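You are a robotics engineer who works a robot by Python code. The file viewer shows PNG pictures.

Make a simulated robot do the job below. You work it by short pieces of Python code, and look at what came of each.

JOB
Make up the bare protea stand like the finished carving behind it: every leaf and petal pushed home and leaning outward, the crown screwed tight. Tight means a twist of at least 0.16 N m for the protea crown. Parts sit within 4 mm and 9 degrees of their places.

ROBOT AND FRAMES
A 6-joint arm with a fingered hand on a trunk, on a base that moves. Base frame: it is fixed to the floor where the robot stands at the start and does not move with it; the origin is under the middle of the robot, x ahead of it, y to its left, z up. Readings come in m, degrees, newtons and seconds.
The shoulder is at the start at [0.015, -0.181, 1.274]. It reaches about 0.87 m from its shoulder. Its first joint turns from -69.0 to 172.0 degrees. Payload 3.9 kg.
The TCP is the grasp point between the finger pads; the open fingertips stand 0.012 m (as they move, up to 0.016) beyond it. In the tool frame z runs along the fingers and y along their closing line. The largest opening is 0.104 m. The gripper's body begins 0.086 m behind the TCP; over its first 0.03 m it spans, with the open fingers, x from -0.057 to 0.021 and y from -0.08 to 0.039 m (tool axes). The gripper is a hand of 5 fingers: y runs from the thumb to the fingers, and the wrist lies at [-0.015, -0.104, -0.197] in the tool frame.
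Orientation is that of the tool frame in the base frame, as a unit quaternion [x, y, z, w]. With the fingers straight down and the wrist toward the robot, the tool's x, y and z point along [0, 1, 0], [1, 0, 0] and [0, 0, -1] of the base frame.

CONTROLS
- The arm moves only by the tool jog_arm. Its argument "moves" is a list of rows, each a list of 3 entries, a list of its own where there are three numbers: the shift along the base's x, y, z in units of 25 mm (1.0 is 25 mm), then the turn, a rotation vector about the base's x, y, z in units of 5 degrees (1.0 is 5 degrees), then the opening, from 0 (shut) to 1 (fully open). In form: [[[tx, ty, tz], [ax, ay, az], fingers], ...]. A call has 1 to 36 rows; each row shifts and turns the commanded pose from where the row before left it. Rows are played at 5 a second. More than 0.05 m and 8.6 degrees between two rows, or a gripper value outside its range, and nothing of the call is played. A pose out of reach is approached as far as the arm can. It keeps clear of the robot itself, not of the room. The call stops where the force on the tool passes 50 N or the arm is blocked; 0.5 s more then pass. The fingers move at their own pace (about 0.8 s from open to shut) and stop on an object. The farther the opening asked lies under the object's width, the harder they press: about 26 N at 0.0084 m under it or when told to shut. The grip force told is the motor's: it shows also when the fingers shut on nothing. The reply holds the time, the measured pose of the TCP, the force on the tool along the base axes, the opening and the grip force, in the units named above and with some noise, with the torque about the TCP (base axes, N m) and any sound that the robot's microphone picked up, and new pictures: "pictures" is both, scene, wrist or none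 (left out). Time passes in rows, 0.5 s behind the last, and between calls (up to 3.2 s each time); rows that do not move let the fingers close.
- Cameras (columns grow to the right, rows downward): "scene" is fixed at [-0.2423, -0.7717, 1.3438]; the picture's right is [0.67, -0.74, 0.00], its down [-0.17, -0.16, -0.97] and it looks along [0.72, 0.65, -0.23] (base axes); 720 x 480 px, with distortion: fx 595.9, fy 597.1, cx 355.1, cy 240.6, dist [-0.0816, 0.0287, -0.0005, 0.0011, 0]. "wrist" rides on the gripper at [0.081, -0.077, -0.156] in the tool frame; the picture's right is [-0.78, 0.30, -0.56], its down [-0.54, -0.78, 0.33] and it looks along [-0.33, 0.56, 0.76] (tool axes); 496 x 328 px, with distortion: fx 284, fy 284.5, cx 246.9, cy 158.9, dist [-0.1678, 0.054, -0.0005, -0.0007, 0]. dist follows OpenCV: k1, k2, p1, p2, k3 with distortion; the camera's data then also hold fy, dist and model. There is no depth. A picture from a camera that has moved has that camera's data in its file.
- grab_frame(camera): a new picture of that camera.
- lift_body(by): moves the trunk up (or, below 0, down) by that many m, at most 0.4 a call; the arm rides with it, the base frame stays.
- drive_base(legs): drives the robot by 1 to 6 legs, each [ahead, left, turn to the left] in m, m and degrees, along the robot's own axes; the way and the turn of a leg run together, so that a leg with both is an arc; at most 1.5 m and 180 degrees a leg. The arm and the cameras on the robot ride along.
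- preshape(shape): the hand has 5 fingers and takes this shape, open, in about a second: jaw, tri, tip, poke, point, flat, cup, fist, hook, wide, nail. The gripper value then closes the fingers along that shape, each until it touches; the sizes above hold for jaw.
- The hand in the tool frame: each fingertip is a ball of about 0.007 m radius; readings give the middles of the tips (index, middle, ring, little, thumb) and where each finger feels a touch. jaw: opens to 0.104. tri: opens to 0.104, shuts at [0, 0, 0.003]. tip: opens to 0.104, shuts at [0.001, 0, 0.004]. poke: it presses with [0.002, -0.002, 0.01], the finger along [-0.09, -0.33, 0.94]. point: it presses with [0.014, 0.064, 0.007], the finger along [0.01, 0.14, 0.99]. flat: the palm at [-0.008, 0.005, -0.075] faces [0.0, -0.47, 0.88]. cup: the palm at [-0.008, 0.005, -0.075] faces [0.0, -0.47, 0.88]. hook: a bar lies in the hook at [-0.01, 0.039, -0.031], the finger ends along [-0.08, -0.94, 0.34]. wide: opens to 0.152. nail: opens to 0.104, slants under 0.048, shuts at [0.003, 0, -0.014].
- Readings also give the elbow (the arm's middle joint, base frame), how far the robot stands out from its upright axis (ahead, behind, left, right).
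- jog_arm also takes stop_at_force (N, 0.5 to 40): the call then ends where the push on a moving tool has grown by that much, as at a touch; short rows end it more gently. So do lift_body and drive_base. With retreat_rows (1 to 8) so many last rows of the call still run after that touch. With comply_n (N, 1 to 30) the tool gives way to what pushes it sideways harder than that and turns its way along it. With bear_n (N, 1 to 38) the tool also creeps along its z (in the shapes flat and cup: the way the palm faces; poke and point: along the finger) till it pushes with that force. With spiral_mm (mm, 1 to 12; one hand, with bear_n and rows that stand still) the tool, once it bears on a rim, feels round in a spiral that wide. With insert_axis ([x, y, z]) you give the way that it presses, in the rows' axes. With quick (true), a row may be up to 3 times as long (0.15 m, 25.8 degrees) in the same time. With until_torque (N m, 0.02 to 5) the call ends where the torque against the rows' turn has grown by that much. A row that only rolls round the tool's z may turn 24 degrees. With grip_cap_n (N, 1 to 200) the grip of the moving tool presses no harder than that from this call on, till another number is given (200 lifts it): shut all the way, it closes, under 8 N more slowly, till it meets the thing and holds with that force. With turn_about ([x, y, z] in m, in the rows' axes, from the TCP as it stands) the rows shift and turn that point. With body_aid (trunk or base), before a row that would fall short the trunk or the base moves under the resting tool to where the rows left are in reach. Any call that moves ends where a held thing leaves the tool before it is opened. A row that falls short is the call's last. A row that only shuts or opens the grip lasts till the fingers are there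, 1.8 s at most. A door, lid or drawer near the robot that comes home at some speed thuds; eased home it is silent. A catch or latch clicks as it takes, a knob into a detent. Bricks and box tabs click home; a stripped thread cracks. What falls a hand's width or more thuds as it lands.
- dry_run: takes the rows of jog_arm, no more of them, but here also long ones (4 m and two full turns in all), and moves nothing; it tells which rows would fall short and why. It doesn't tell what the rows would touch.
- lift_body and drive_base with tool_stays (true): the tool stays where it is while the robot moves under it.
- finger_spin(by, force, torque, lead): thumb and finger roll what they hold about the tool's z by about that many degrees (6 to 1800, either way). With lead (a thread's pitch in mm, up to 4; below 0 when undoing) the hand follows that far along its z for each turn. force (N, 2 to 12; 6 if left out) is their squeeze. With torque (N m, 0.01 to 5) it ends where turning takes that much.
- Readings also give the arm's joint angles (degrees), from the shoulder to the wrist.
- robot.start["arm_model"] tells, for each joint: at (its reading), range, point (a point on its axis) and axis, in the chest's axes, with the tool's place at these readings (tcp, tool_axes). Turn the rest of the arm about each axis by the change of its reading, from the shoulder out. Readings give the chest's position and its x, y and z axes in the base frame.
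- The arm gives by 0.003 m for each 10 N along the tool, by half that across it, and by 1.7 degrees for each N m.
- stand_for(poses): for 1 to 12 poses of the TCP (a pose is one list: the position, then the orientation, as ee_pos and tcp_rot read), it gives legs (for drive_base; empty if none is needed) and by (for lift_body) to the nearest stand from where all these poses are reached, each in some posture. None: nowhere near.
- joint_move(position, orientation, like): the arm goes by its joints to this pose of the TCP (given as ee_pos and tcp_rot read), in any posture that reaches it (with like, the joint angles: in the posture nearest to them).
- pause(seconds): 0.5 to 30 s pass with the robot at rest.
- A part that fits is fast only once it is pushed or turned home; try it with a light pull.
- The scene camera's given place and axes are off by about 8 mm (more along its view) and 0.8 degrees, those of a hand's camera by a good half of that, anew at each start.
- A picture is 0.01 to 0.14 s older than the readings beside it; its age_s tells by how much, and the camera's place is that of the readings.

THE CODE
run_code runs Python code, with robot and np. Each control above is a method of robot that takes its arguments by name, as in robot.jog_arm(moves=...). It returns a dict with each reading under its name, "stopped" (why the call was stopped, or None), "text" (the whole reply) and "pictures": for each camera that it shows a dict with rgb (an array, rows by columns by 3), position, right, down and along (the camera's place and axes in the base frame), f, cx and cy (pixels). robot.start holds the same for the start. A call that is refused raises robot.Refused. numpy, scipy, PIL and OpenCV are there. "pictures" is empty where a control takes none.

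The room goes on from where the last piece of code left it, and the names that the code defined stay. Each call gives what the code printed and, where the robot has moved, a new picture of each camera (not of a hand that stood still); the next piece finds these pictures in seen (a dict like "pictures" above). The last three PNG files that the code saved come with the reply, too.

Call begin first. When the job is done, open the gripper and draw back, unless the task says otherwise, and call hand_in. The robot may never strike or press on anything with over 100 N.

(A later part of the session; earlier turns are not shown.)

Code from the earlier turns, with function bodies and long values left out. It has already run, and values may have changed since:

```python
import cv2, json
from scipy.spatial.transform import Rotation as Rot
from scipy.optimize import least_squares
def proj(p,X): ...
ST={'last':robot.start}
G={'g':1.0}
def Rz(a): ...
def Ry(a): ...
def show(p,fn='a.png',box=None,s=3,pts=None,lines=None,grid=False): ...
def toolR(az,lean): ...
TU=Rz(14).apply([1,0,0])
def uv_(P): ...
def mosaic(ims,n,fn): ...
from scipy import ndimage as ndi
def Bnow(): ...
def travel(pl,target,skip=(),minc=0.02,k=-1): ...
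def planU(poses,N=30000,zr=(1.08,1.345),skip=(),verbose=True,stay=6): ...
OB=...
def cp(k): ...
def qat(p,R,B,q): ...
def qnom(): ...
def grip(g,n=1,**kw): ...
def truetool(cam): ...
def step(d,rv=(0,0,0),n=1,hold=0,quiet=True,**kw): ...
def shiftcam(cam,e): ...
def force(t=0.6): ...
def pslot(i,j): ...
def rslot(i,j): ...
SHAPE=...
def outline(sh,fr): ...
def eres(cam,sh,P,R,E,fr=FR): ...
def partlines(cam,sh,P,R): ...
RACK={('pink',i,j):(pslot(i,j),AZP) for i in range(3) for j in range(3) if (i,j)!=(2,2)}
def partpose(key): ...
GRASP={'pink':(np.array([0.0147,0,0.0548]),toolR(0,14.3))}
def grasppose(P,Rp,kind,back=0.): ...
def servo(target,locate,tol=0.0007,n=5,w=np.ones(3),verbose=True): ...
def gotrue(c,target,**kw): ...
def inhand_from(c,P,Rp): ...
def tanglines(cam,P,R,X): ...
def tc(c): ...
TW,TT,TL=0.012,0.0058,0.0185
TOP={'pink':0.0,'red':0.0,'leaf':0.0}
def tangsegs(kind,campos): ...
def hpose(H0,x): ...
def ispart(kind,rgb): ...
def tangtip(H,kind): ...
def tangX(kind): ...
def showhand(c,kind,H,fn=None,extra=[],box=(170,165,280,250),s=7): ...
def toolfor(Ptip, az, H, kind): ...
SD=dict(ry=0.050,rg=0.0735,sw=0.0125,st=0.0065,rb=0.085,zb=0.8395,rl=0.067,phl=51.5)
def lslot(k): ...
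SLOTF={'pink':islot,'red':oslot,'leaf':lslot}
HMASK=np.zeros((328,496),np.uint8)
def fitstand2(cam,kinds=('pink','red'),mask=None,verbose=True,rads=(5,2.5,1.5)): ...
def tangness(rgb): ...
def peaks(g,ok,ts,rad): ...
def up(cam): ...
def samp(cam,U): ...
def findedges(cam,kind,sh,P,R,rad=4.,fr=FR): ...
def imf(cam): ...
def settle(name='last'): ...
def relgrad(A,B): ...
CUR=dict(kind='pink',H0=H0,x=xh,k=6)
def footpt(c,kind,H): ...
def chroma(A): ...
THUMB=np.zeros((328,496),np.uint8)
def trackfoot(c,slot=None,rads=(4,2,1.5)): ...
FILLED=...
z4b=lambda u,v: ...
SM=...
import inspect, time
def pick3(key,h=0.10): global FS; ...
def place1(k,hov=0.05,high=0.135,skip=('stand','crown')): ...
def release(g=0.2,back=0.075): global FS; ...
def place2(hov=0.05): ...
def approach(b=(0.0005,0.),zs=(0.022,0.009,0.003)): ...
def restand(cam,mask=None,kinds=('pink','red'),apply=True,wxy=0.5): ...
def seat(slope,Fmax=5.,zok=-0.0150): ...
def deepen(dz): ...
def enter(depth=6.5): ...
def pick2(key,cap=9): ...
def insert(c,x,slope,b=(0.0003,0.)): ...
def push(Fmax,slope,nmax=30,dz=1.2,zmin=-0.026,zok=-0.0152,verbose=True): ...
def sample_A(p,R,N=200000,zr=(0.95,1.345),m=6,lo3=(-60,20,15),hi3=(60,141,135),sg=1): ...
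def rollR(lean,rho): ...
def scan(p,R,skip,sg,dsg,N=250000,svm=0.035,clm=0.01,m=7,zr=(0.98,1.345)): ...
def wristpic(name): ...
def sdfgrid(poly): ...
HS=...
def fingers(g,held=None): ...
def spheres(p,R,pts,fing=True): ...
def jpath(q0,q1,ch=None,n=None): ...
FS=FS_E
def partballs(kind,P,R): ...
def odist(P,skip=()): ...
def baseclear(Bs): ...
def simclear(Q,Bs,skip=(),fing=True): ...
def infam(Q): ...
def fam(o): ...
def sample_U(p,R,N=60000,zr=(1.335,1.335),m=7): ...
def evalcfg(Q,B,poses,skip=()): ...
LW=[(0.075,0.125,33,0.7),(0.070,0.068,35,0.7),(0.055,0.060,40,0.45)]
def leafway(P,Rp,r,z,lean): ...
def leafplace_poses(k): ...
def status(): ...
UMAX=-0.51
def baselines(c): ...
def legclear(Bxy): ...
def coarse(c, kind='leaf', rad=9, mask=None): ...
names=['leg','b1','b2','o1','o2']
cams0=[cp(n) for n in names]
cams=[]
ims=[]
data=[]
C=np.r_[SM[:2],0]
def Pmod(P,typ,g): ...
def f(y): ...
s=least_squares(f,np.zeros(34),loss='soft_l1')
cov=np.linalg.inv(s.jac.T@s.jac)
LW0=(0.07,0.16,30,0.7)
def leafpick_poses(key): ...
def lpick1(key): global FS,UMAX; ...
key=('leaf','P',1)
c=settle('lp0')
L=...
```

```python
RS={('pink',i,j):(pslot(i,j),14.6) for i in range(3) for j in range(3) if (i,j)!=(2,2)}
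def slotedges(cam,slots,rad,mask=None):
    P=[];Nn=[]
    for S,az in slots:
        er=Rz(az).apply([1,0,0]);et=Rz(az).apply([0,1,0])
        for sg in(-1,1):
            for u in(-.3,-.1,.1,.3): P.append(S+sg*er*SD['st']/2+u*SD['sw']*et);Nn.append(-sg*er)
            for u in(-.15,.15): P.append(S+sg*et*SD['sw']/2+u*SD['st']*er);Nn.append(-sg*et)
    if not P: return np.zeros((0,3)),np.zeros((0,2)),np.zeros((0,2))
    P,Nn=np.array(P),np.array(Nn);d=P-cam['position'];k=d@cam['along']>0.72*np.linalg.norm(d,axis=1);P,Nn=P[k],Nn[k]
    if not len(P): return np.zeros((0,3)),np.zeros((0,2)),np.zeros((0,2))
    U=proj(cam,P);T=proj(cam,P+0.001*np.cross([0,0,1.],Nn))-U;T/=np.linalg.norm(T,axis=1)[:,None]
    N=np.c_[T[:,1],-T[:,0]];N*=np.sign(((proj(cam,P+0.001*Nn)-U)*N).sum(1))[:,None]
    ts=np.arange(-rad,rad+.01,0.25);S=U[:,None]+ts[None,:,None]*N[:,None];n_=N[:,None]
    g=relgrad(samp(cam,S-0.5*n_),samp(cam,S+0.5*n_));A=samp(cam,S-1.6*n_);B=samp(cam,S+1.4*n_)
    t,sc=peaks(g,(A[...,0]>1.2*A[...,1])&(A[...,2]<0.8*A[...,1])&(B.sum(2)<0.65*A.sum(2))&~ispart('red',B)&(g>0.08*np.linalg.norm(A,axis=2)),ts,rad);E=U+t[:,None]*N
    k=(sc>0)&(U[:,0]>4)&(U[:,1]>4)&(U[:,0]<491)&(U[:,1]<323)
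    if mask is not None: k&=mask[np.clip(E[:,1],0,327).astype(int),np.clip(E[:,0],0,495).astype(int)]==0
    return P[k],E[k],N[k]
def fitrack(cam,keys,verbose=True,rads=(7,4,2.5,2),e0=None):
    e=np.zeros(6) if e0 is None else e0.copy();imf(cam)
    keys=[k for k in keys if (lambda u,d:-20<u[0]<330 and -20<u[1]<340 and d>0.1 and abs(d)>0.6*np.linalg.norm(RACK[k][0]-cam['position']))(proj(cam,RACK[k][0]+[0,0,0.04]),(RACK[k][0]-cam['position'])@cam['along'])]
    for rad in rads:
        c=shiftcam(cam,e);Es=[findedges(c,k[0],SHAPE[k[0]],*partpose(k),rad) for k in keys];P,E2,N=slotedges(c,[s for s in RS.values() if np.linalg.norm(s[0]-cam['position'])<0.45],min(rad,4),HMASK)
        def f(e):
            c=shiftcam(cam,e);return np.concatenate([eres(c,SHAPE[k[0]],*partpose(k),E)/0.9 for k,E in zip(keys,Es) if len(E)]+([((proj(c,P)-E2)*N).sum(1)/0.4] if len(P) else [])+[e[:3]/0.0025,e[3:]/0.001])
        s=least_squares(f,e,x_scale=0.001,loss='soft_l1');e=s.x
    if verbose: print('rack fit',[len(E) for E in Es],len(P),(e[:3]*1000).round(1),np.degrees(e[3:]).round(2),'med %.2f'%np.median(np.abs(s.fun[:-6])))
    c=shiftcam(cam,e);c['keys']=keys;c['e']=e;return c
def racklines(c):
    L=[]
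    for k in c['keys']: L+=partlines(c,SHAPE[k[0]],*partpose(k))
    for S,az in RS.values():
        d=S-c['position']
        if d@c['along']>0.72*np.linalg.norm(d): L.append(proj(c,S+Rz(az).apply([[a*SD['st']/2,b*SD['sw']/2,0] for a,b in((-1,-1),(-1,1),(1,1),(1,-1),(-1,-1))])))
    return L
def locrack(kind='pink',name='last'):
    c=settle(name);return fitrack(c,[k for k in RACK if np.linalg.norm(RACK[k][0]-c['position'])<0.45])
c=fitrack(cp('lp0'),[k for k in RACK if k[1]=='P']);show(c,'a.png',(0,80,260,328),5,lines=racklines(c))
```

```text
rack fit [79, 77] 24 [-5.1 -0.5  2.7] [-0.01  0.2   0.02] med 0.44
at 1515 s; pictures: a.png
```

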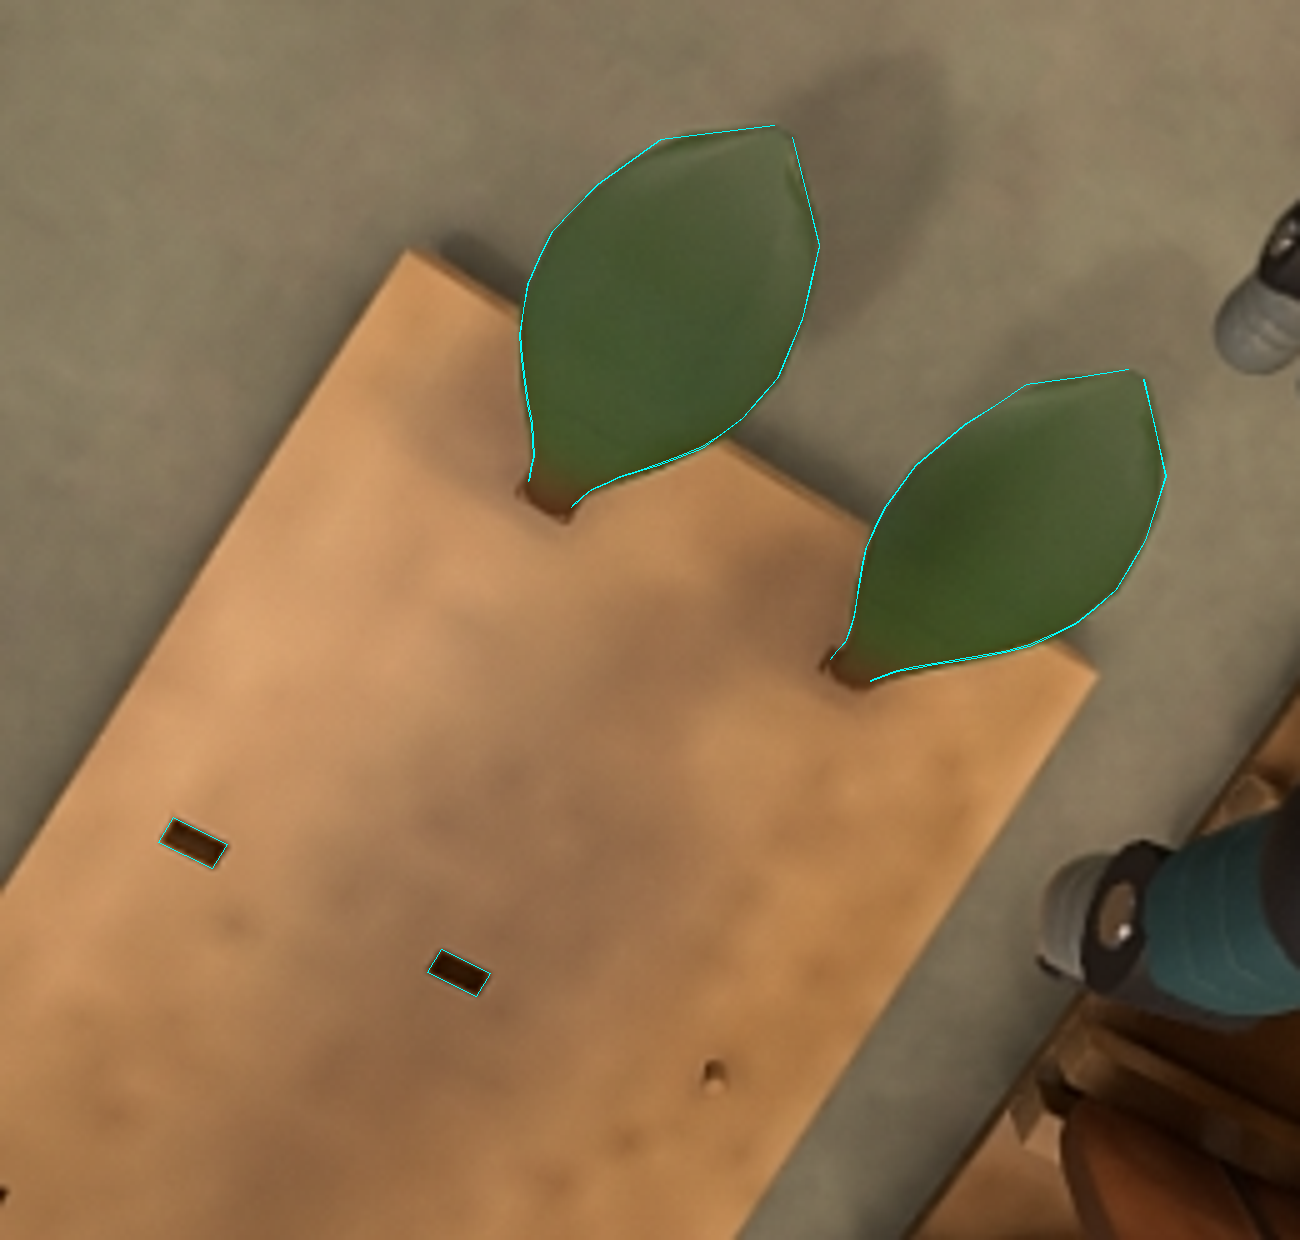

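```python
def cloud(kind):
    O=outline(SHAPE[kind],np.linspace(0,1,41)).mean(1);return np.concatenate([O[0]*a+O[1]*(1-a) for a in np.linspace(0,1,11)])
def fingclear(p,R,g,X):
    F=np.r_[fingers(g),HS];d=np.linalg.norm((p+R.apply(F[:,:3]))[:,None]-X,axis=2).min(1)-F[:,3]-0.0025;return d
P,Rp=partpose(key);X=P+Rp.apply(cloud('leaf'));gp=grasppose(P,Rp,'leaf')
way=[(leafway(P,Rp,*w[:3]),w[3]) for w in [LW0]+LW]+[(gp,0.3),(gp,0.03)]
for (a,ga),(b,gb) in zip(way[:-1],way[1:]):
    D=np.array([fingclear(a[0]*(1-s)+b[0]*s,Rot.from_rotvec((b[1]*a[1].inv()).as_rotvec()*s)*a[1],ga*(1-s)+gb*s,X) for s in np.linspace(0,1,9)]).min(0);print((D[:11]*1000).round(0))
r=gotrue(c,way[1][0],stop_at_force=2.5);print(r['stopped']);c=locrack(name='lp1')
r=gotrue(c,way[2][0],stop_at_force=2.5);print(r['stopped']);c=locrack(name='lp2');show(c,'a.png',(0,0,400,328),3,lines=racklines(c));status()
```

```text
[ 70.  80.  60.  58.  37.  39.  25.  24.  77.  93. 108.]
[23. 26. 35. 24. 23. 20.  8.  6. 28. 41. 53.]
[ 9. 14. 17.  5. 21. 14. 19. 19. 19. 29. 43.]
[ 1.  5. 14.  3. 21. 14. 13. 13. 13. 21. 34.]
[ 1.  5.  6. -4.  8.  2. -1. -1. -1.  7. 27.]
None
rack fit [79, 77] 20 [-3.8 -1.   1.3] [-0.02  0.36  0.03] med 0.50
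None
rack fit [78, 76] 12 [-3.6 -1.3  2.2] [-0.22  0.42  0.05] med 0.63
base [ 0.216 -0.254 69.9    1.06 ] uv [-0.44  -0.387] baseclear 0.047 arm clear 0.047 q [-22. 125.   0.  65. 134. -69.  35.] tcp [ 0.9422 -0.0423  0.892 ] fam True
at 1521 s; pictures: scene, wrist, a.png
```

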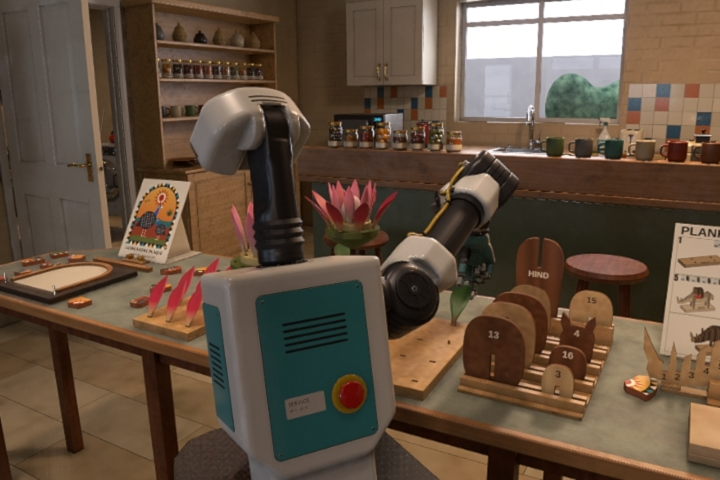

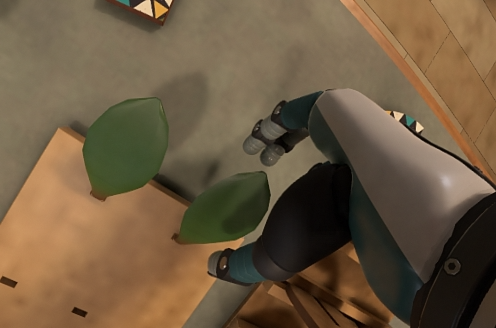

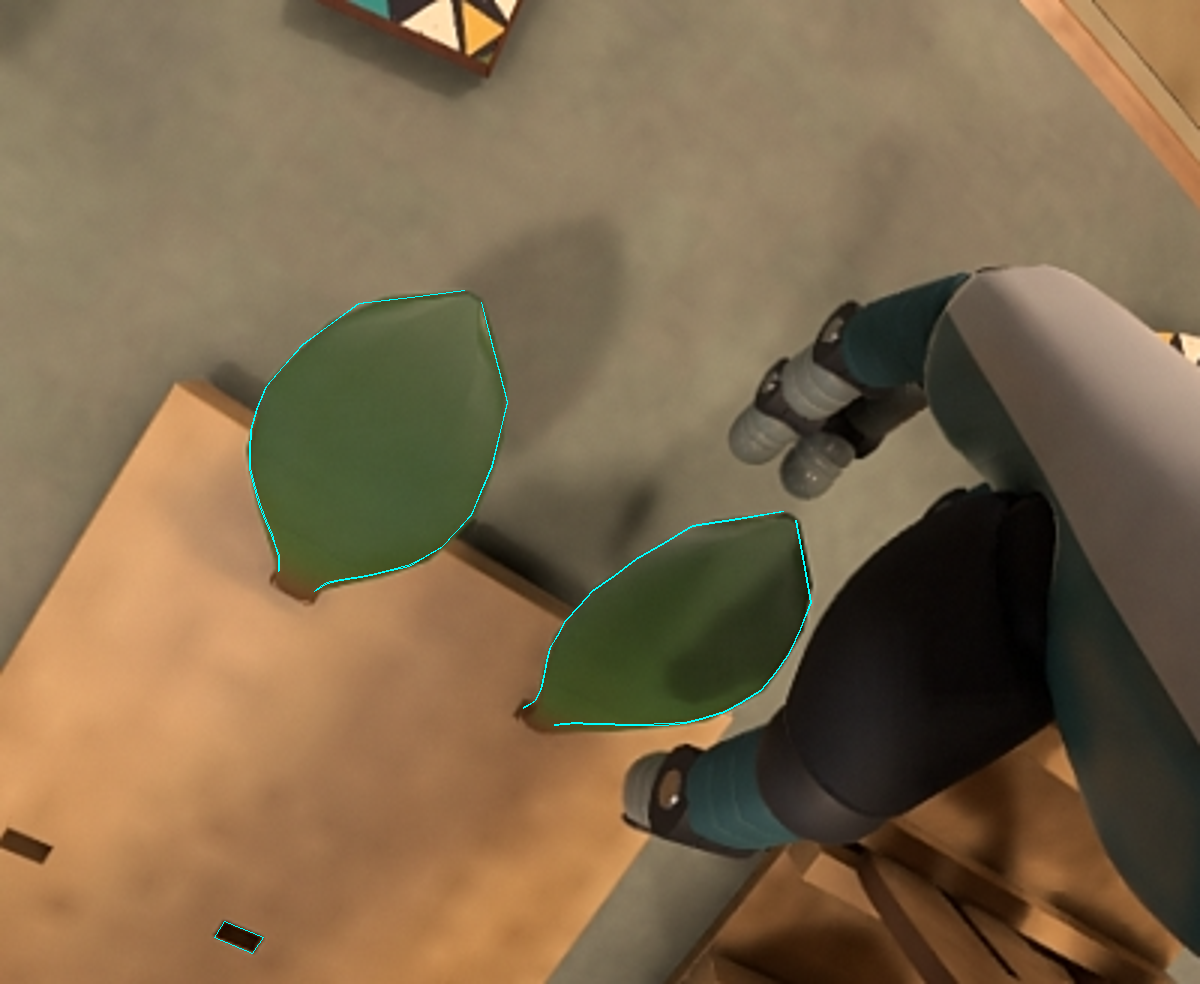

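```python
GRASP['leaf']=(np.array([0.0432,-0.003,0.0519]),toolR(0,46));gp=grasppose(P,Rp,'leaf')
print((fingclear(*gp,0.03,X)[:11]*1000).round(0),qat(*gp,Bnow(),qnom()))
G['g']=0.45;r=gotrue(c,leafway(P,Rp,0.056,0.061,42),stop_at_force=2.5,per=0.005);print(r['stopped']);c=locrack(name='lp3')
G['g']=0.3;r=gotrue(c,gp,stop_at_force=2.5,per=0.004);print(r['stopped'])
c=servo(gp,lambda:locrack(name='lp4'),w=np.array([.6,1,.5]),n=3);show(c,'a.png',(0,0,400,328),3,lines=racklines(c));status();print(ST['last']['mean force'],ST['last'].get('touch'))
```

```text
[ 2.  6.  6. -4.  8.  2. -1. -1. -0.  7. 27.] (array([-32.6654, 127.0548,   0.    ,  57.479 , 145.9443, -78.1901,  26.984 ]), np.True_, np.float64(18.055688718325484), np.float64(0.0421108995907984))
None
rack fit [72, 72] 21 [-3.6 -0.   2.2] [-0.03  0.57  0.05] med 0.55
None
rack fit [68, 58] 24 [-3.7 -1.2  3.1] [-0.07  0.6   0.05] med 0.66
   err mm [-0.1 -0.1 -0.2] deg [ 0.5 -0.  -0.2]
base [ 0.216 -0.254 69.9    1.06 ] uv [-0.44  -0.387] baseclear 0.047 arm clear 0.032 q [-33. 129.   0.  54. 149. -79.  26.] tcp [ 0.9192 -0.0496  0.8797] fam True
[0.12, -0.06, 0.01] None
at 1525 s; pictures: scene, wrist, a.png
```

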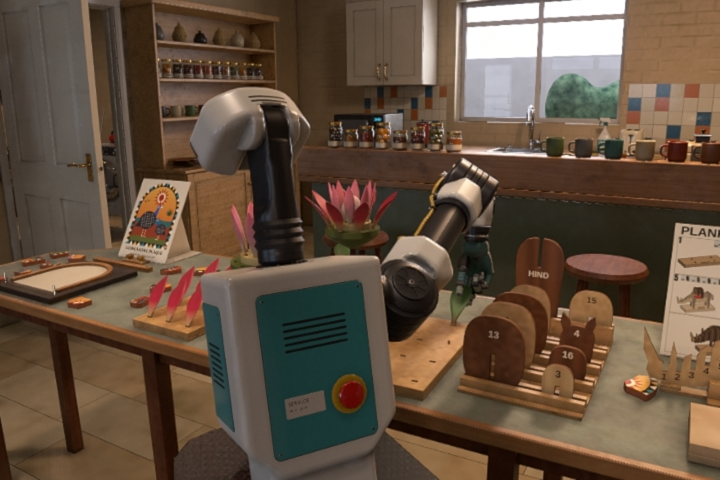

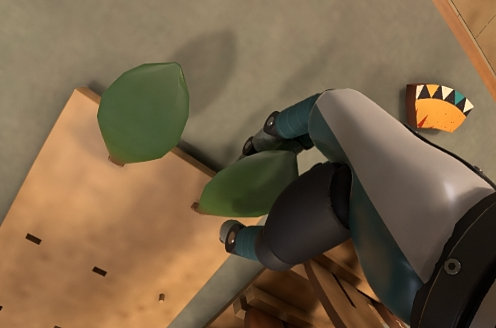

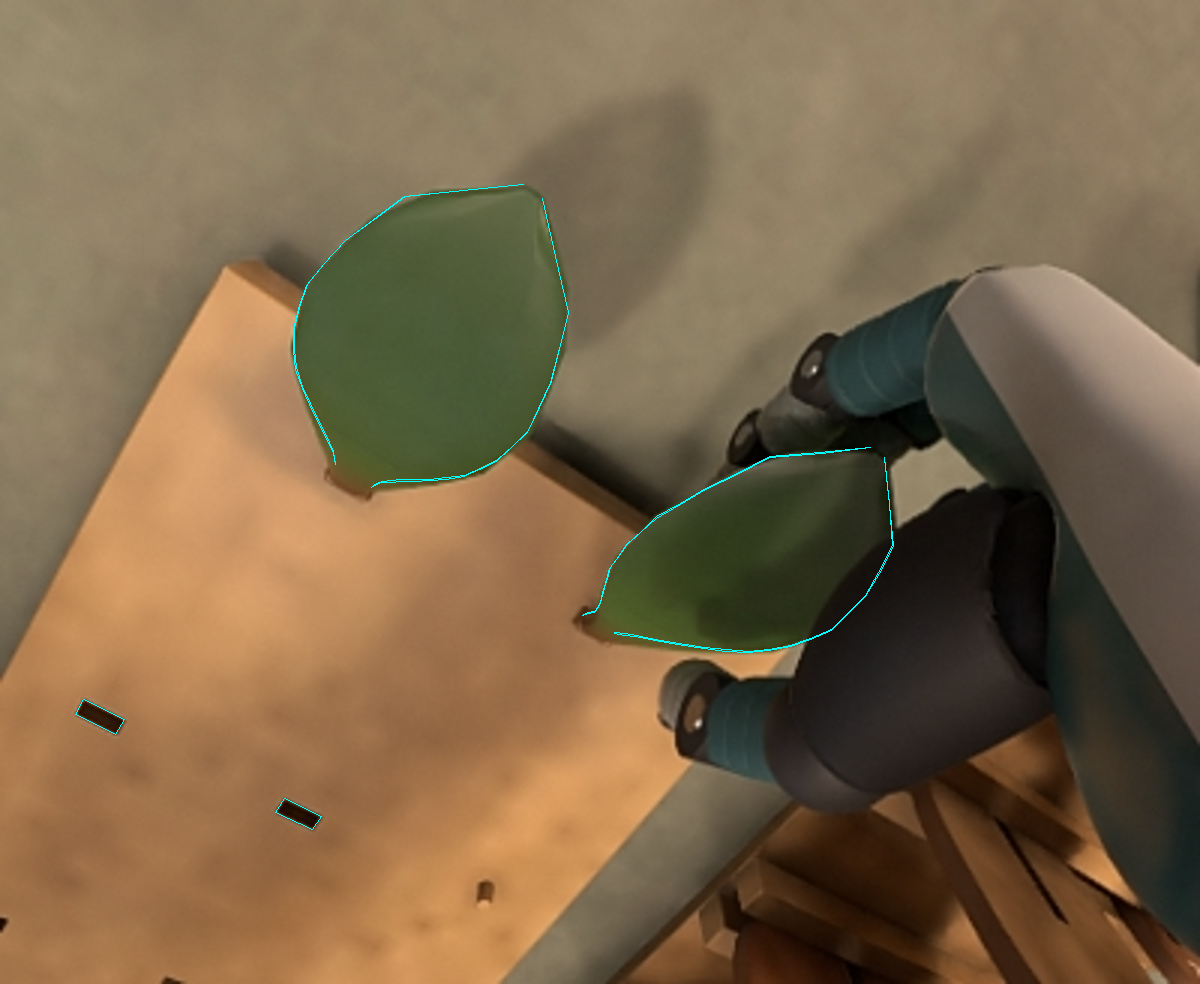

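```python
H0=inhand_from(c,P,Rp);cg=c
grip(0.12,2);print(force(),ST['last'].get('touch'))
r=grip(0,6,grip_cap_n=9);c=settle('lg');print(ST['last']['text'])
CUR.clear();CUR.update(kind='leaf',H0=H0,x=np.zeros(6));print('H0',(H0[0]*1000).round(1),'tip',(tangtip(H0,'leaf')*1000).round(1))
showhand(c,'leaf',H0,'a.png',box=(160,130,320,250),s=8)
```

```text
[ 0.63 -0.04  0.16] None
time_s: 1529.3
ee_pos: [0.9192, -0.0497, 0.8797]
tcp_rot: [0.564, 0.729, -0.309, -0.233]
ft_force: [-0.7, 0.3, 0.0]
mean force: [-0.03, 0.1, -0.33]
torque: [0.01, 0.0, 0.01]
finger_gap: 0.003
grasp_force: 9.4
shape: tri
fingertips: [[0.0089, 0.0076, 0.0044], [-0.0079, 0.0084, 0.0035], [-0.0245, -0.005, -0.0644], [-0.0372, -0.0065, -0.0709], [-0.0003, -0.0095, 0.002]]
touch: [[0.0078, 0.0033, 0.003], [-0.0086, 0.0026, 0.0025], -, -, [-0.0003, -0.004, 0.0031]]
joint angles: [-33.4, 129.0, 0.0, 53.8, 148.6, -78.8, 25.5]
elbow: [0.7086, -0.1803, 1.1683]
trunk travel left (down, up): [-0.161, 0.296]
robot x, y, heading: [0.2164, -0.2542, 69.9]
stands out: [0.54, 0.31, 0.284, 0.704]
chest position: [0.2323, -0.226, 1.0602]
chest axes: [[0.3309, 0.9167, -0.2241], [-0.9402, 0.3405, 0.0043], [0.0803, 0.2093, 0.9746]]
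H0 [ 3.6  7.6 71.3] tip [ 3.7 20.9 84.1]
at 1529 s; pictures: scene, wrist, a.png
```

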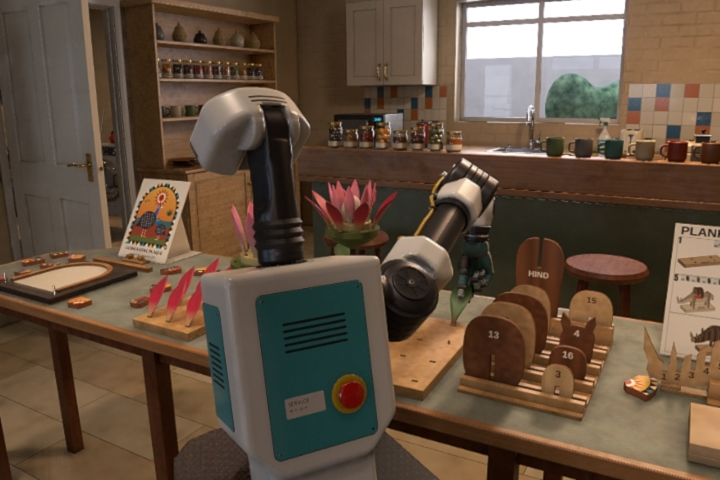

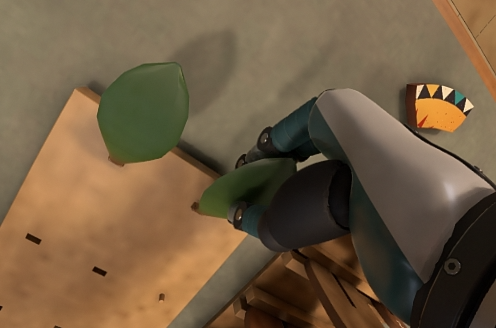

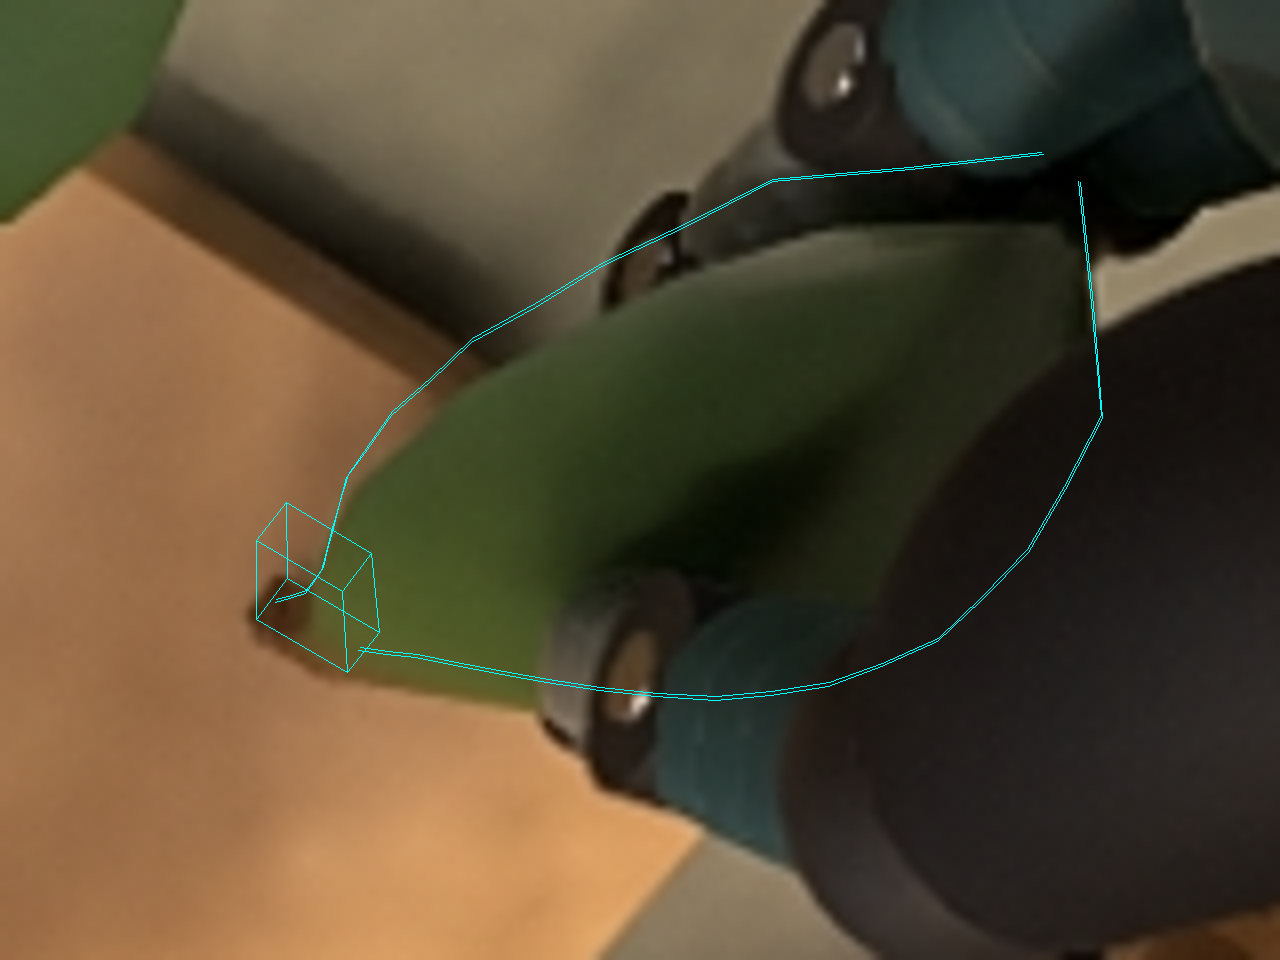

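```python
SAG={'pink':0.,'leaf':2.,'red':2.}
for kd in('leaf','red'): SHAPE[kd]['th']=[t-SAG[kd] for t in SHAPE[kd]['th']]
def partpose(key):
    P,az=RACK[key];return P+Rz(az).apply(np.r_[SHAPE[key[0]]['off'],0]),Rz(az)*Ry(SAG[key[0]])
def inslotfit(cam,kind,H,rads=(9,5,3,2)):
    # the part turns about its tang in the slot
    piv=H[0]+H[1].apply([0,0,-0.008]);x=np.zeros(6)
    def ps(x):
        R=H[1]*Rot.from_rotvec(np.radians(x[:3]));return piv-R.apply([0,0,-0.008])+H[1].apply(x[3:]/1000),R
    for rad in rads:
        E=findedges(cam,kind,SHAPE[kind],*ps(x),rad);E=E[THUMB[E[:,4].astype(int),E[:,3].astype(int)]==0]
        s=least_squares(lambda x:np.r_[eres(cam,SHAPE[kind],*ps(x),E)/0.7,np.tile(x/np.array([1.5,4,1.5,.3,.3,.4])/5,25)],x,loss='soft_l1');x=s.x
    print('in slot',x.round(1),len(E),'med %.2f'%np.median(np.abs(s.fun[:len(E)])*0.7));return ps(x),E
P,Rp=partpose(key);H0=inhand_from(cg,P,Rp);H1,E=inslotfit(tc(c),'leaf',H0);CUR['H0']=H1;print((H1[0]*1000).round(1),(tangtip(H1,'leaf')*1000).round(1))
i0=show(c,None,(170,140,310,240),6,lines=partlines(tc(c),SHAPE['leaf'],*H1)+tanglines(tc(c),*H1,tangX('leaf')),pts=E[:,3:5])
log=[]
for i in range(6):
    r=step([0,0,0.005],n=2,stop_at_force=3);f=Rz(-14.6).apply(force(0.5));log.append(f.round(1))
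    if r['stopped']: print(r['stopped']);break
print(log)
c=settle('ll');mosaic([i0,showhand(c,'leaf',H1,box=(170,140,310,240),s=6)],2,'a.png');show(c,'b.png',(170,175,240,230),14)
```

```text
in slot [ 0.8 -2.4  0.3 -0.2 -0.   0.2] 36 med 0.31
[ 3.4  7.1 71.6] [ 3.8 20.5 84.3]
[array([-0.4,  0.2, -0.6]), array([ 0.3, -0.3, -0.1]), array([0. , 0.3, 0. ]), array([ 0.3,  0.3, -0.7]), array([ 0.1,  0.4, -0.3]), array([-0.1,  0.1, -0.3])]
at 1539 s; pictures: scene, wrist, a.png, b.png
```

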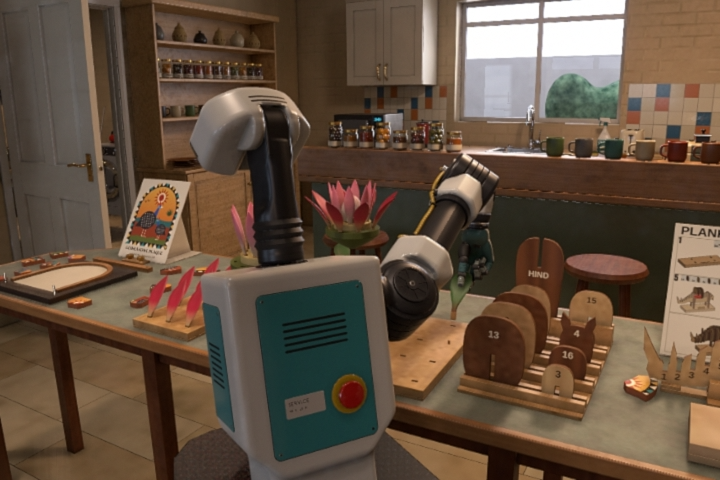

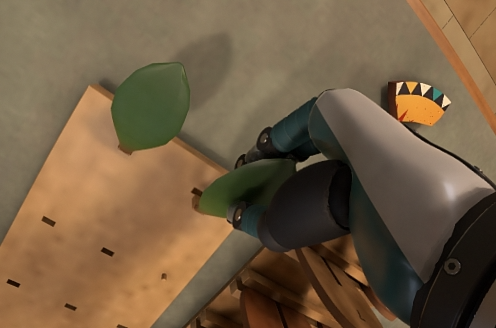

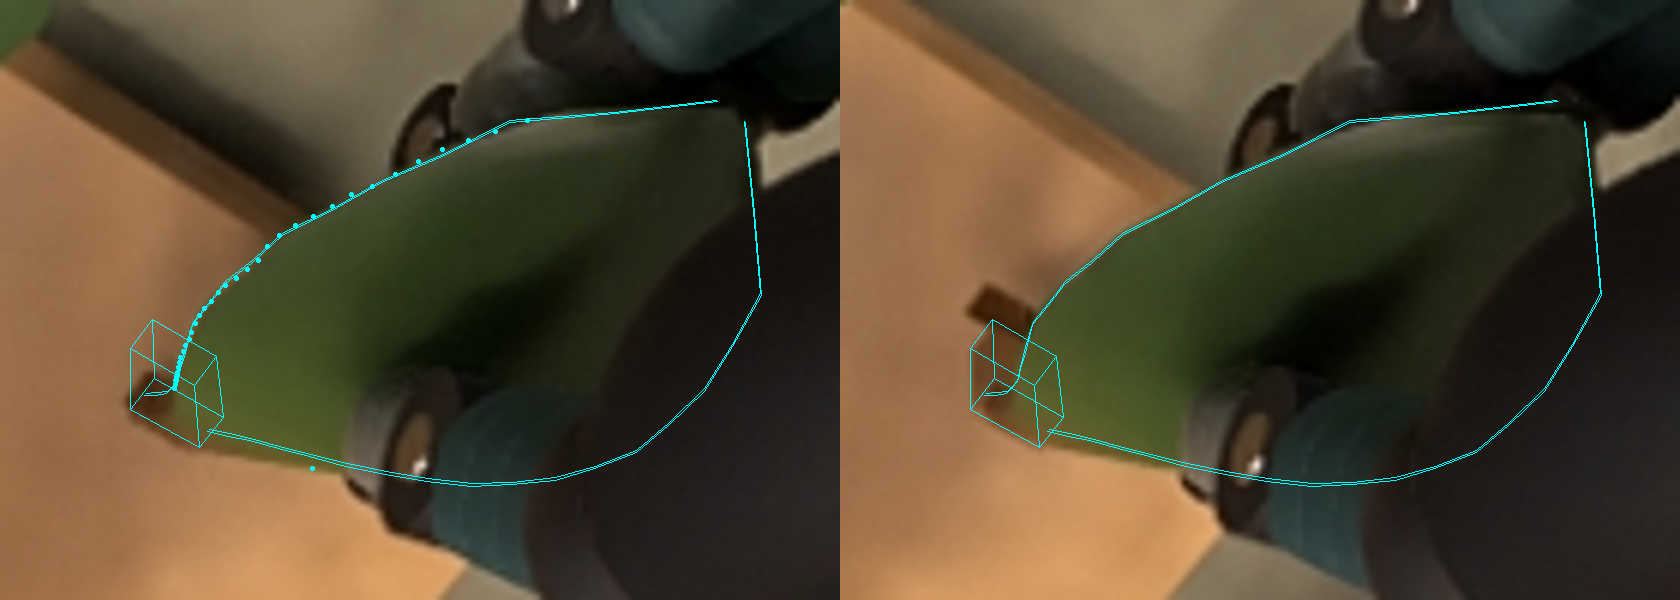

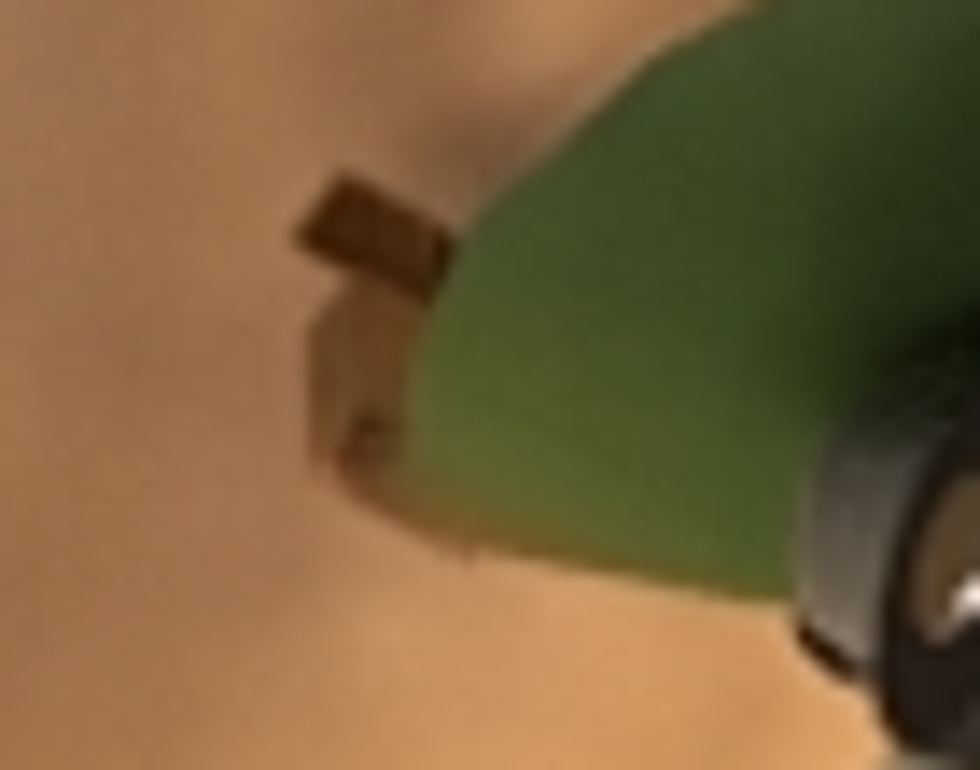

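```python
RS[key]=(RACK[key][0].copy(),RACK[key][1]);RACK.pop(key);OB.pop(key)
FS=fingers(0.03,('leaf',H1))
r=step([0,0,0.03]-0.02*TU,n=4,stop_at_force=3);print(r['stopped'])
def ptsedges(c,kind,H,X,X2,g,off,rad,sign=None):
    cam=tc(c);Rm=H[1].as_matrix();U=proj(cam,X@Rm.T+H[0]);T=proj(cam,X2@Rm.T+H[0])-U;T/=np.linalg.norm(T,axis=1)[:,None];N=np.c_[T[:,1],-T[:,0]]
    if sign is None:
        Cn=X.copy();Cn[:,1]=0;Cn[g==2]=[0,0,TOP[kind]+0.002];Cn[g==3]=[0,0,TOP[kind]-TL/2];sign=np.sign(((U-proj(cam,Cn@Rm.T+H[0]))*N).sum(1))
        for sd in(0,1): sign[g==sd]=np.sign(sign[g==sd].sum())
    N*=sign[:,None];ts=np.arange(-rad,rad+.01,0.25);S=(U+off[:,None]*N)[:,None]+ts[None,:,None]*N[:,None];n_=N[:,None]
    D=chroma(samp(c,S-0.6*n_))-chroma(samp(c,S+0.6*n_));gr=np.linalg.norm(D,axis=2);A=samp(c,S-1.5*n_);B=samp(c,S+1.5*n_);D2=chroma(A)-chroma(B)
    if kind=='leaf': okb=((D2[...,0]<-0.06)|(D2[...,1]<-0.12))&(A[...,2]<0.8*A[...,1])&~ispart('leaf',B);oka=np.abs(D2).max(2)>0.05
    else: okb=((D2[...,0]>0.1)|(D2[...,1]>0.15))&(A[...,0]>1.2*A[...,1]);oka=D2[...,1]>0.06
    ok=np.where((g<2)[:,None],okb,np.where((g==2)[:,None],oka,(tangness(A)>0.3)&(D2[...,0]>0.06)&~ispart('leaf',B)))&(gr>0.05)
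    t,sc=peaks(gr,ok,ts,rad);return U+(off+t)[:,None]*N,N,off+t,sc>0,sign
def maketemplate(c,kind,H,frl,frr,tangk):
    sh=SHAPE[kind];X=[];X2=[];g=[]
    for sd,fr in((1,frl),(0,frr)): X+=list(outline(sh,fr).mean(1)[sd]);X2+=list(outline(sh,fr+0.01).mean(1)[sd]);g+=[sd]*len(fr)
    T=[]
    for A,B,n in tangsegs(kind,np.array([1.,1,1])):
        for u in np.linspace(0,1,n): T.append((A+(B-A)*u,A+(B-A)*(u+0.05)))
    for i in tangk: X.append(T[i][0]);X2.append(T[i][1]);g.append(3)
    X,X2,g=np.array(X),np.array(X2),np.array(g);E,N,off,ok,sign=ptsedges(c,kind,H,X,X2,g,np.zeros(len(X)),4.5)
    ok&=THUMB[E[:,1].astype(int),E[:,0].astype(int)]==0
    for gg in range(2):
        i=np.nonzero(ok&(g==gg))[0];ok[i[np.abs(off[i]-ndi.median_filter(off[i],5,mode='nearest'))>0.8]]=False
    off[g==3]=0;ok[g==3]=True;print(off[ok].round(1))
    return dict(X=X[ok],X2=X2[ok],g=g[ok],off=off[ok],sign=sign[ok],E=E[ok])
TPL={};TPL['leaf']=maketemplate(cp('lg'),'leaf',H1,np.arange(0.26,0.86,0.02),np.arange(0.06,0.3,0.025),[0,1,2,6,7,8,9,10,11,12])
def usetpl(c):
    kind=CUR['kind'];CUR['ref']=dict(TPL[kind],x=np.zeros(6),u=footpt(c,kind,CUR['H0']))
def showtrack(c,fn=None,box=(175,150,290,230),s=7):
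    kind=CUR['kind'];H=hpose(CUR['H0'],CUR['x']);return show(c,fn,box,s,lines=tanglines(tc(c),*H,tangX(kind)),pts=CUR['E'])
c=settle('ll2');usetpl(c);ims=[]
for n in('lg','ll','ll2'):
    x,d,q=trackfoot(cp(n));CUR['x']=x;print(n,x.round(1),d.round(1),round(q,2),CUR['ng']);ims.append(showtrack(cp(n)))
mosaic(ims,2,'a.png')
```

```text
None
[ 0.1  0.2  0.3  0.3 -0.  -0.1 -0.1 -0.5 -0.5 -0.8 -0.6 -0.5 -0.5 -0.6 -0.7 -1.  -0.9 -0.7 -0.8  0.1  0.3  0.6  1.   0.6  0.8  0.5  0.2  1.3  0.9  2.7  3.2
  2.9  2.7  2.8  2.4  2.   2.   1.6  0.   0.   0.   0.   0.   0.   0.   0.   0.   0. ]
lg [ 0.1  0.2  0.  -0.   0.1 -0. ] [-0.2 -0. ] 0.81 [ 8 30  0  1]
ll [-1.2 -0.2  0.1  0.5 -0.4  0.2] [ 0.1 -1. ] 0.71 [ 8 22  0  4]
ll2 [-0.6  0.1 -0.1 -0.2 -0.3  0.1] [ 0.2 -0.3] 0.75 [ 8 26  0  2]
at 1541 s; pictures: scene, wrist, a.png
```

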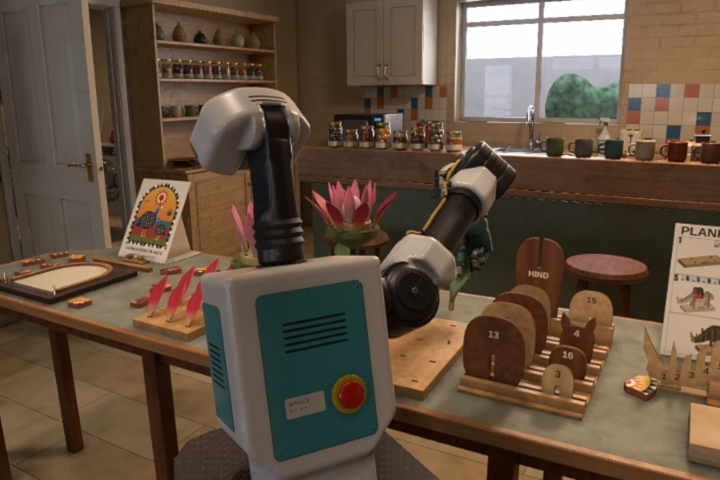

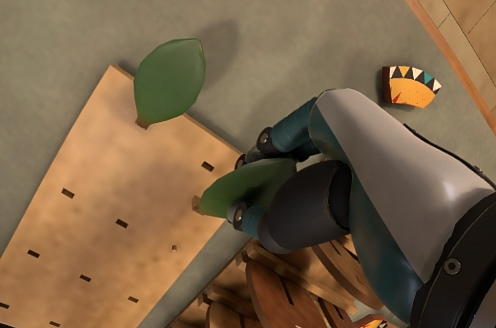

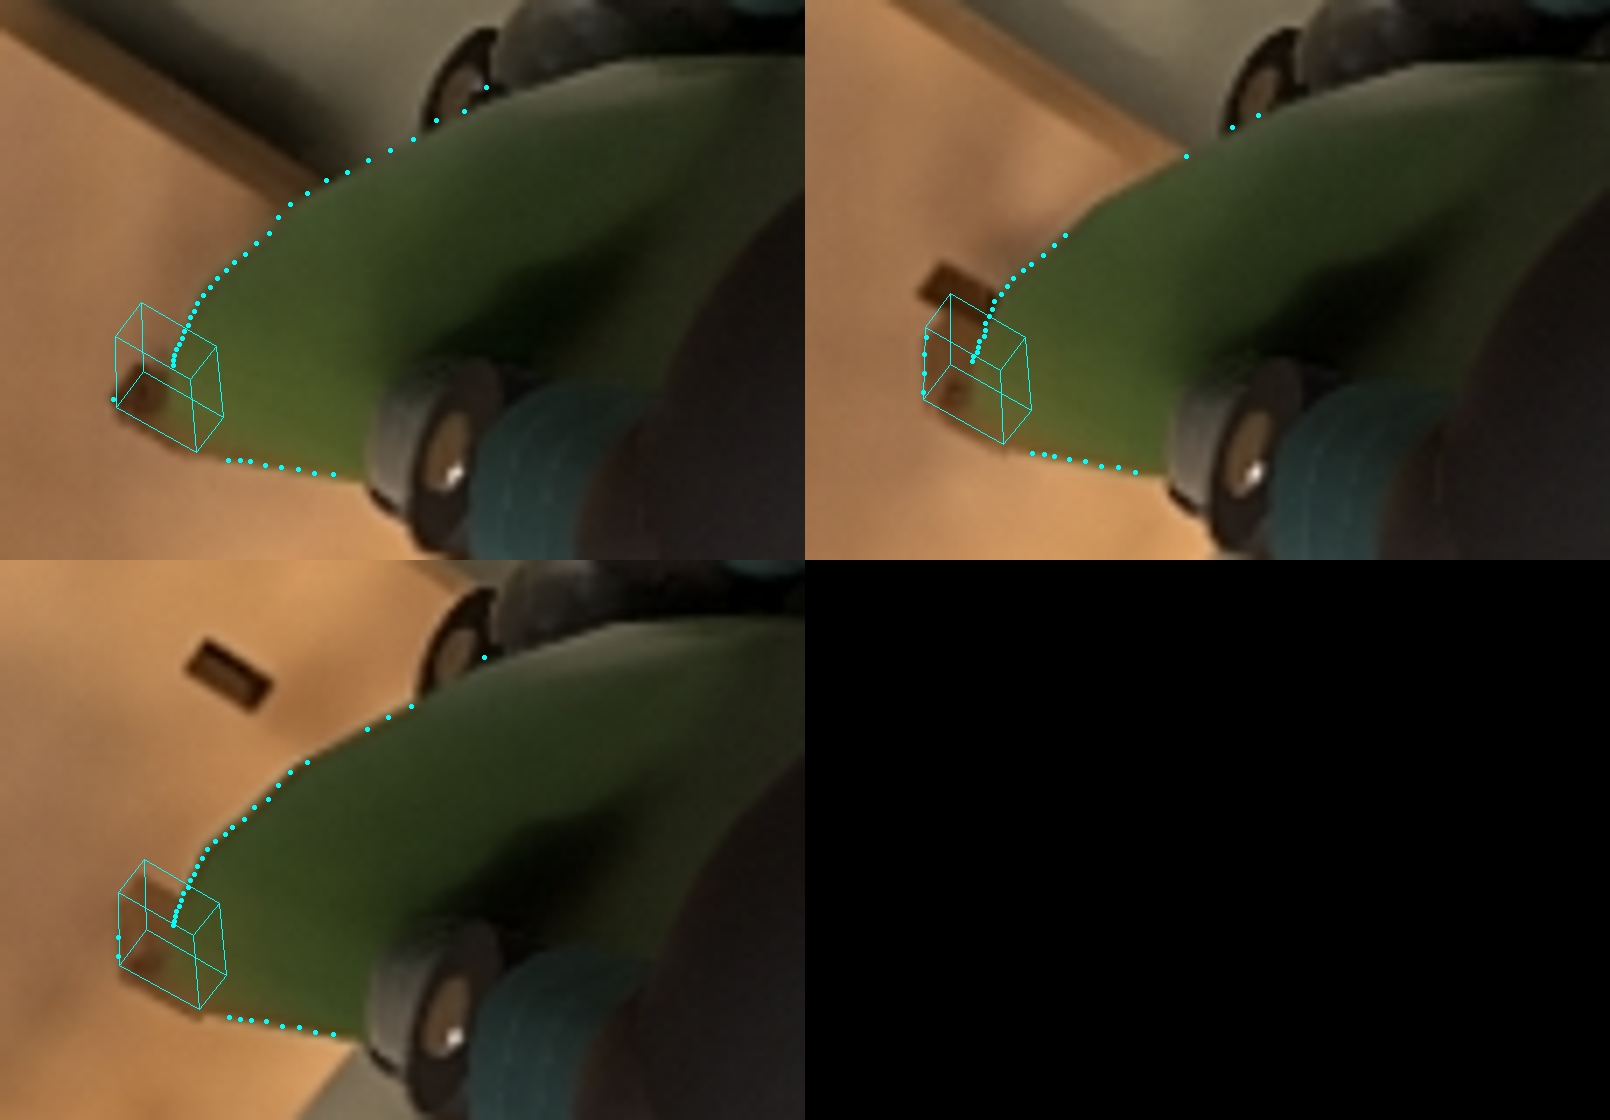

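```python
Sk=RS.pop(key);res_=[]
c=settle('ll3')
for n in('ll2','ll3'):
    cc=fitrack(cp(n),[('leaf','P',0)]);P_,E_,N_=slotedges(cc,[Sk],3)
    y=least_squares(lambda y:((proj(cc,P_+Rz(14.6).apply([y[0],y[1],0])/1000)-E_)*N_).sum(1),[0,0],loss='soft_l1').x;print(n,len(P_),y.round(2),Sk[0])
    P_=P_+[0,0,0.827-Sk[0][2]];y=least_squares(lambda y:((proj(cc,P_+Rz(14.6).apply([y[0],y[1],0])/1000)-E_)*N_).sum(1),[0,0],loss='soft_l1').x;print('   at z .827',y.round(2))
RS[key]=Sk
# the slot as seen from the tool at the grip, by the picture taken then
cl=fitrack(cp('lg'),[('leaf','P',0)]);p_,R_=truetool(cl);print('slot in the leaf frame',(H1[1].inv().apply(R_.inv().apply(Sk[0]-p_)-H1[0])*1000).round(1))
```

```text
rack fit [80] 60 [-3.2 -0.3  3. ] [-0.07  0.21  0.09] med 0.52
ll2 12 [-0.23  0.57] [ 0.87   -0.0591  0.8266]
   at z .827 [-0.11  0.68]
rack fit [80] 60 [-3.2 -0.3  3. ] [-0.07  0.2   0.08] med 0.50
ll3 12 [-0.24  0.54] [ 0.87   -0.0591  0.8266]
   at z .827 [-0.12  0.65]
rack fit [71] 30 [-2.5 -0.9  2.1] [-0.04  0.92  0.16] med 0.58
slot in the leaf frame [0.4 0.2 0.5]
at 1542 s; pictures: scene, wrist
```

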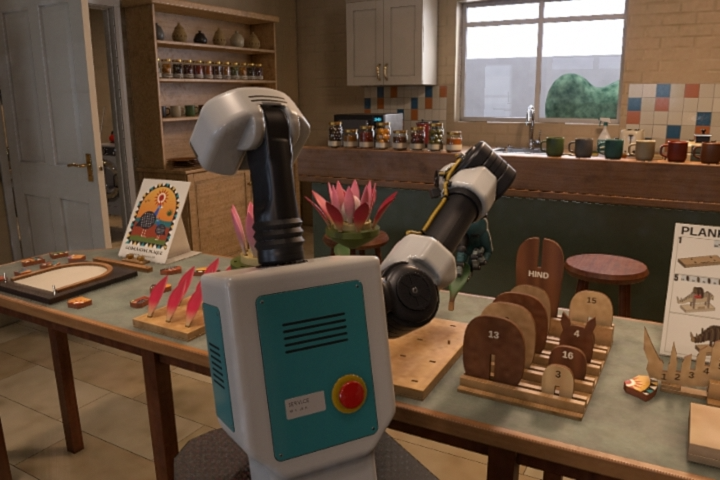

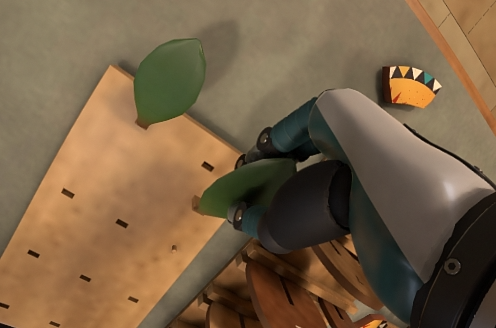

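```python
TOP['leaf']=0.0028
H1=(H1[0]+H1[1].apply([0.0002,0.0007,0]),H1[1]);CUR['H0']=H1;CUR['x']=np.zeros(6)
TPL['leaf']=maketemplate(cp('lg'),'leaf',H1,np.arange(0.26,0.86,0.02),np.arange(0.06,0.3,0.025),[0,1,2,6,7,8,9,10,11,12]);usetpl(c)
x,d,q=trackfoot(c);CUR['x']=x;print(x.round(1),d.round(1),round(q,2),CUR['ng']);i0=showtrack(c)
LW=[(0.075,0.125,33,0.7),(0.070,0.068,35,0.7),(0.056,0.061,42,0.45)]
def lplace1(k):
    global UMAX,FS
    kind='leaf';CUR['k']=k;S,az=lslot(k);H=hpose(CUR['H0'],CUR['x']);Z=Rz(az);UMAX=-0.44;FS=fingers(0.03,(kind,H))
    poses=[toolfor(S+[0,0,-0.017],az,H,kind)]+[leafway(S,Z,*w[:3]) for w in LW[::-1]]+[toolfor(S+Z.apply(d),az,H,kind) for d in([0,0,0.03],[0.035,0,0.06])]
    pl=planU(poses,zr=(1.05,1.345),N=60000);assert pl is not None
    print(np.round(uv_(pl['B'][:2]),3));travel(pl,poses[-1],minc=0.015);status();return pl
pl=lplace1(3)
c=settle('high');x,d,q=trackfoot(c,rads=(6,3,2,1.5));CUR['x']=x;print(x.round(1),d.round(1),round(q,2),CUR['ng']);mosaic([i0,showtrack(c)],2,'a.png')
```

```text
[-0.6 -0.5 -0.5 -0.5 -0.9 -0.9 -1.3 -1.3 -1.4 -1.8 -1.5 -1.5 -1.5 -1.5 -1.8 -2.  -2.  -1.9 -1.9 -1.  -0.9 -0.5 -0.2 -0.3 -0.8 -0.9  0.1 -0.2  1.4  3.8  3.5
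  3.2  3.   2.9  2.5  2.5  2.1  0.   0.   0.   0.   0.   0.   0.   0.   0.   0. ]
[-0.8 -0.3 -0.2 -0.  -0.5  0.2] [ 0.5 -0.2] 0.85 [ 8 25  0  7]
  sc34 [ -6. 115.   0.  97. 122. -65. 133.] [ 0.14 -0.33 89.24  1.08] m20 sv0.037 cl0.022
[-0.531 -0.448]
route clearance 0.029 [('lift', 1.34), ('xy', [0.14, -0.33]), ('turn', 89.24), ('lift', 1.08)]
  left over [-0.0037  0.0042 -0.0009] 0.5
t1557 p [0.663  0.1313 0.9699] F [-0.4, 0.4, 0.6] T [0.01, -0.01, -0.04] gap 0.0023 gf 9.0 J [3.3, 119.2, 0.0, 89.9, 128.0, -75.9, 127.5] 
base [ 0.146 -0.334 89.4    1.075] uv [-0.528 -0.447] baseclear 0.164 arm clear 0.078 q [  3. 119.   0.  90. 128. -76. 128.] tcp [0.663  0.1313 0.9699] fam True
[-2.   0.6  0.2  0.  -0.1  0. ] [ 0.4 -2.6] 0.6 [ 7 15  0  6]
at 1558 s; pictures: scene, wrist, a.png
```

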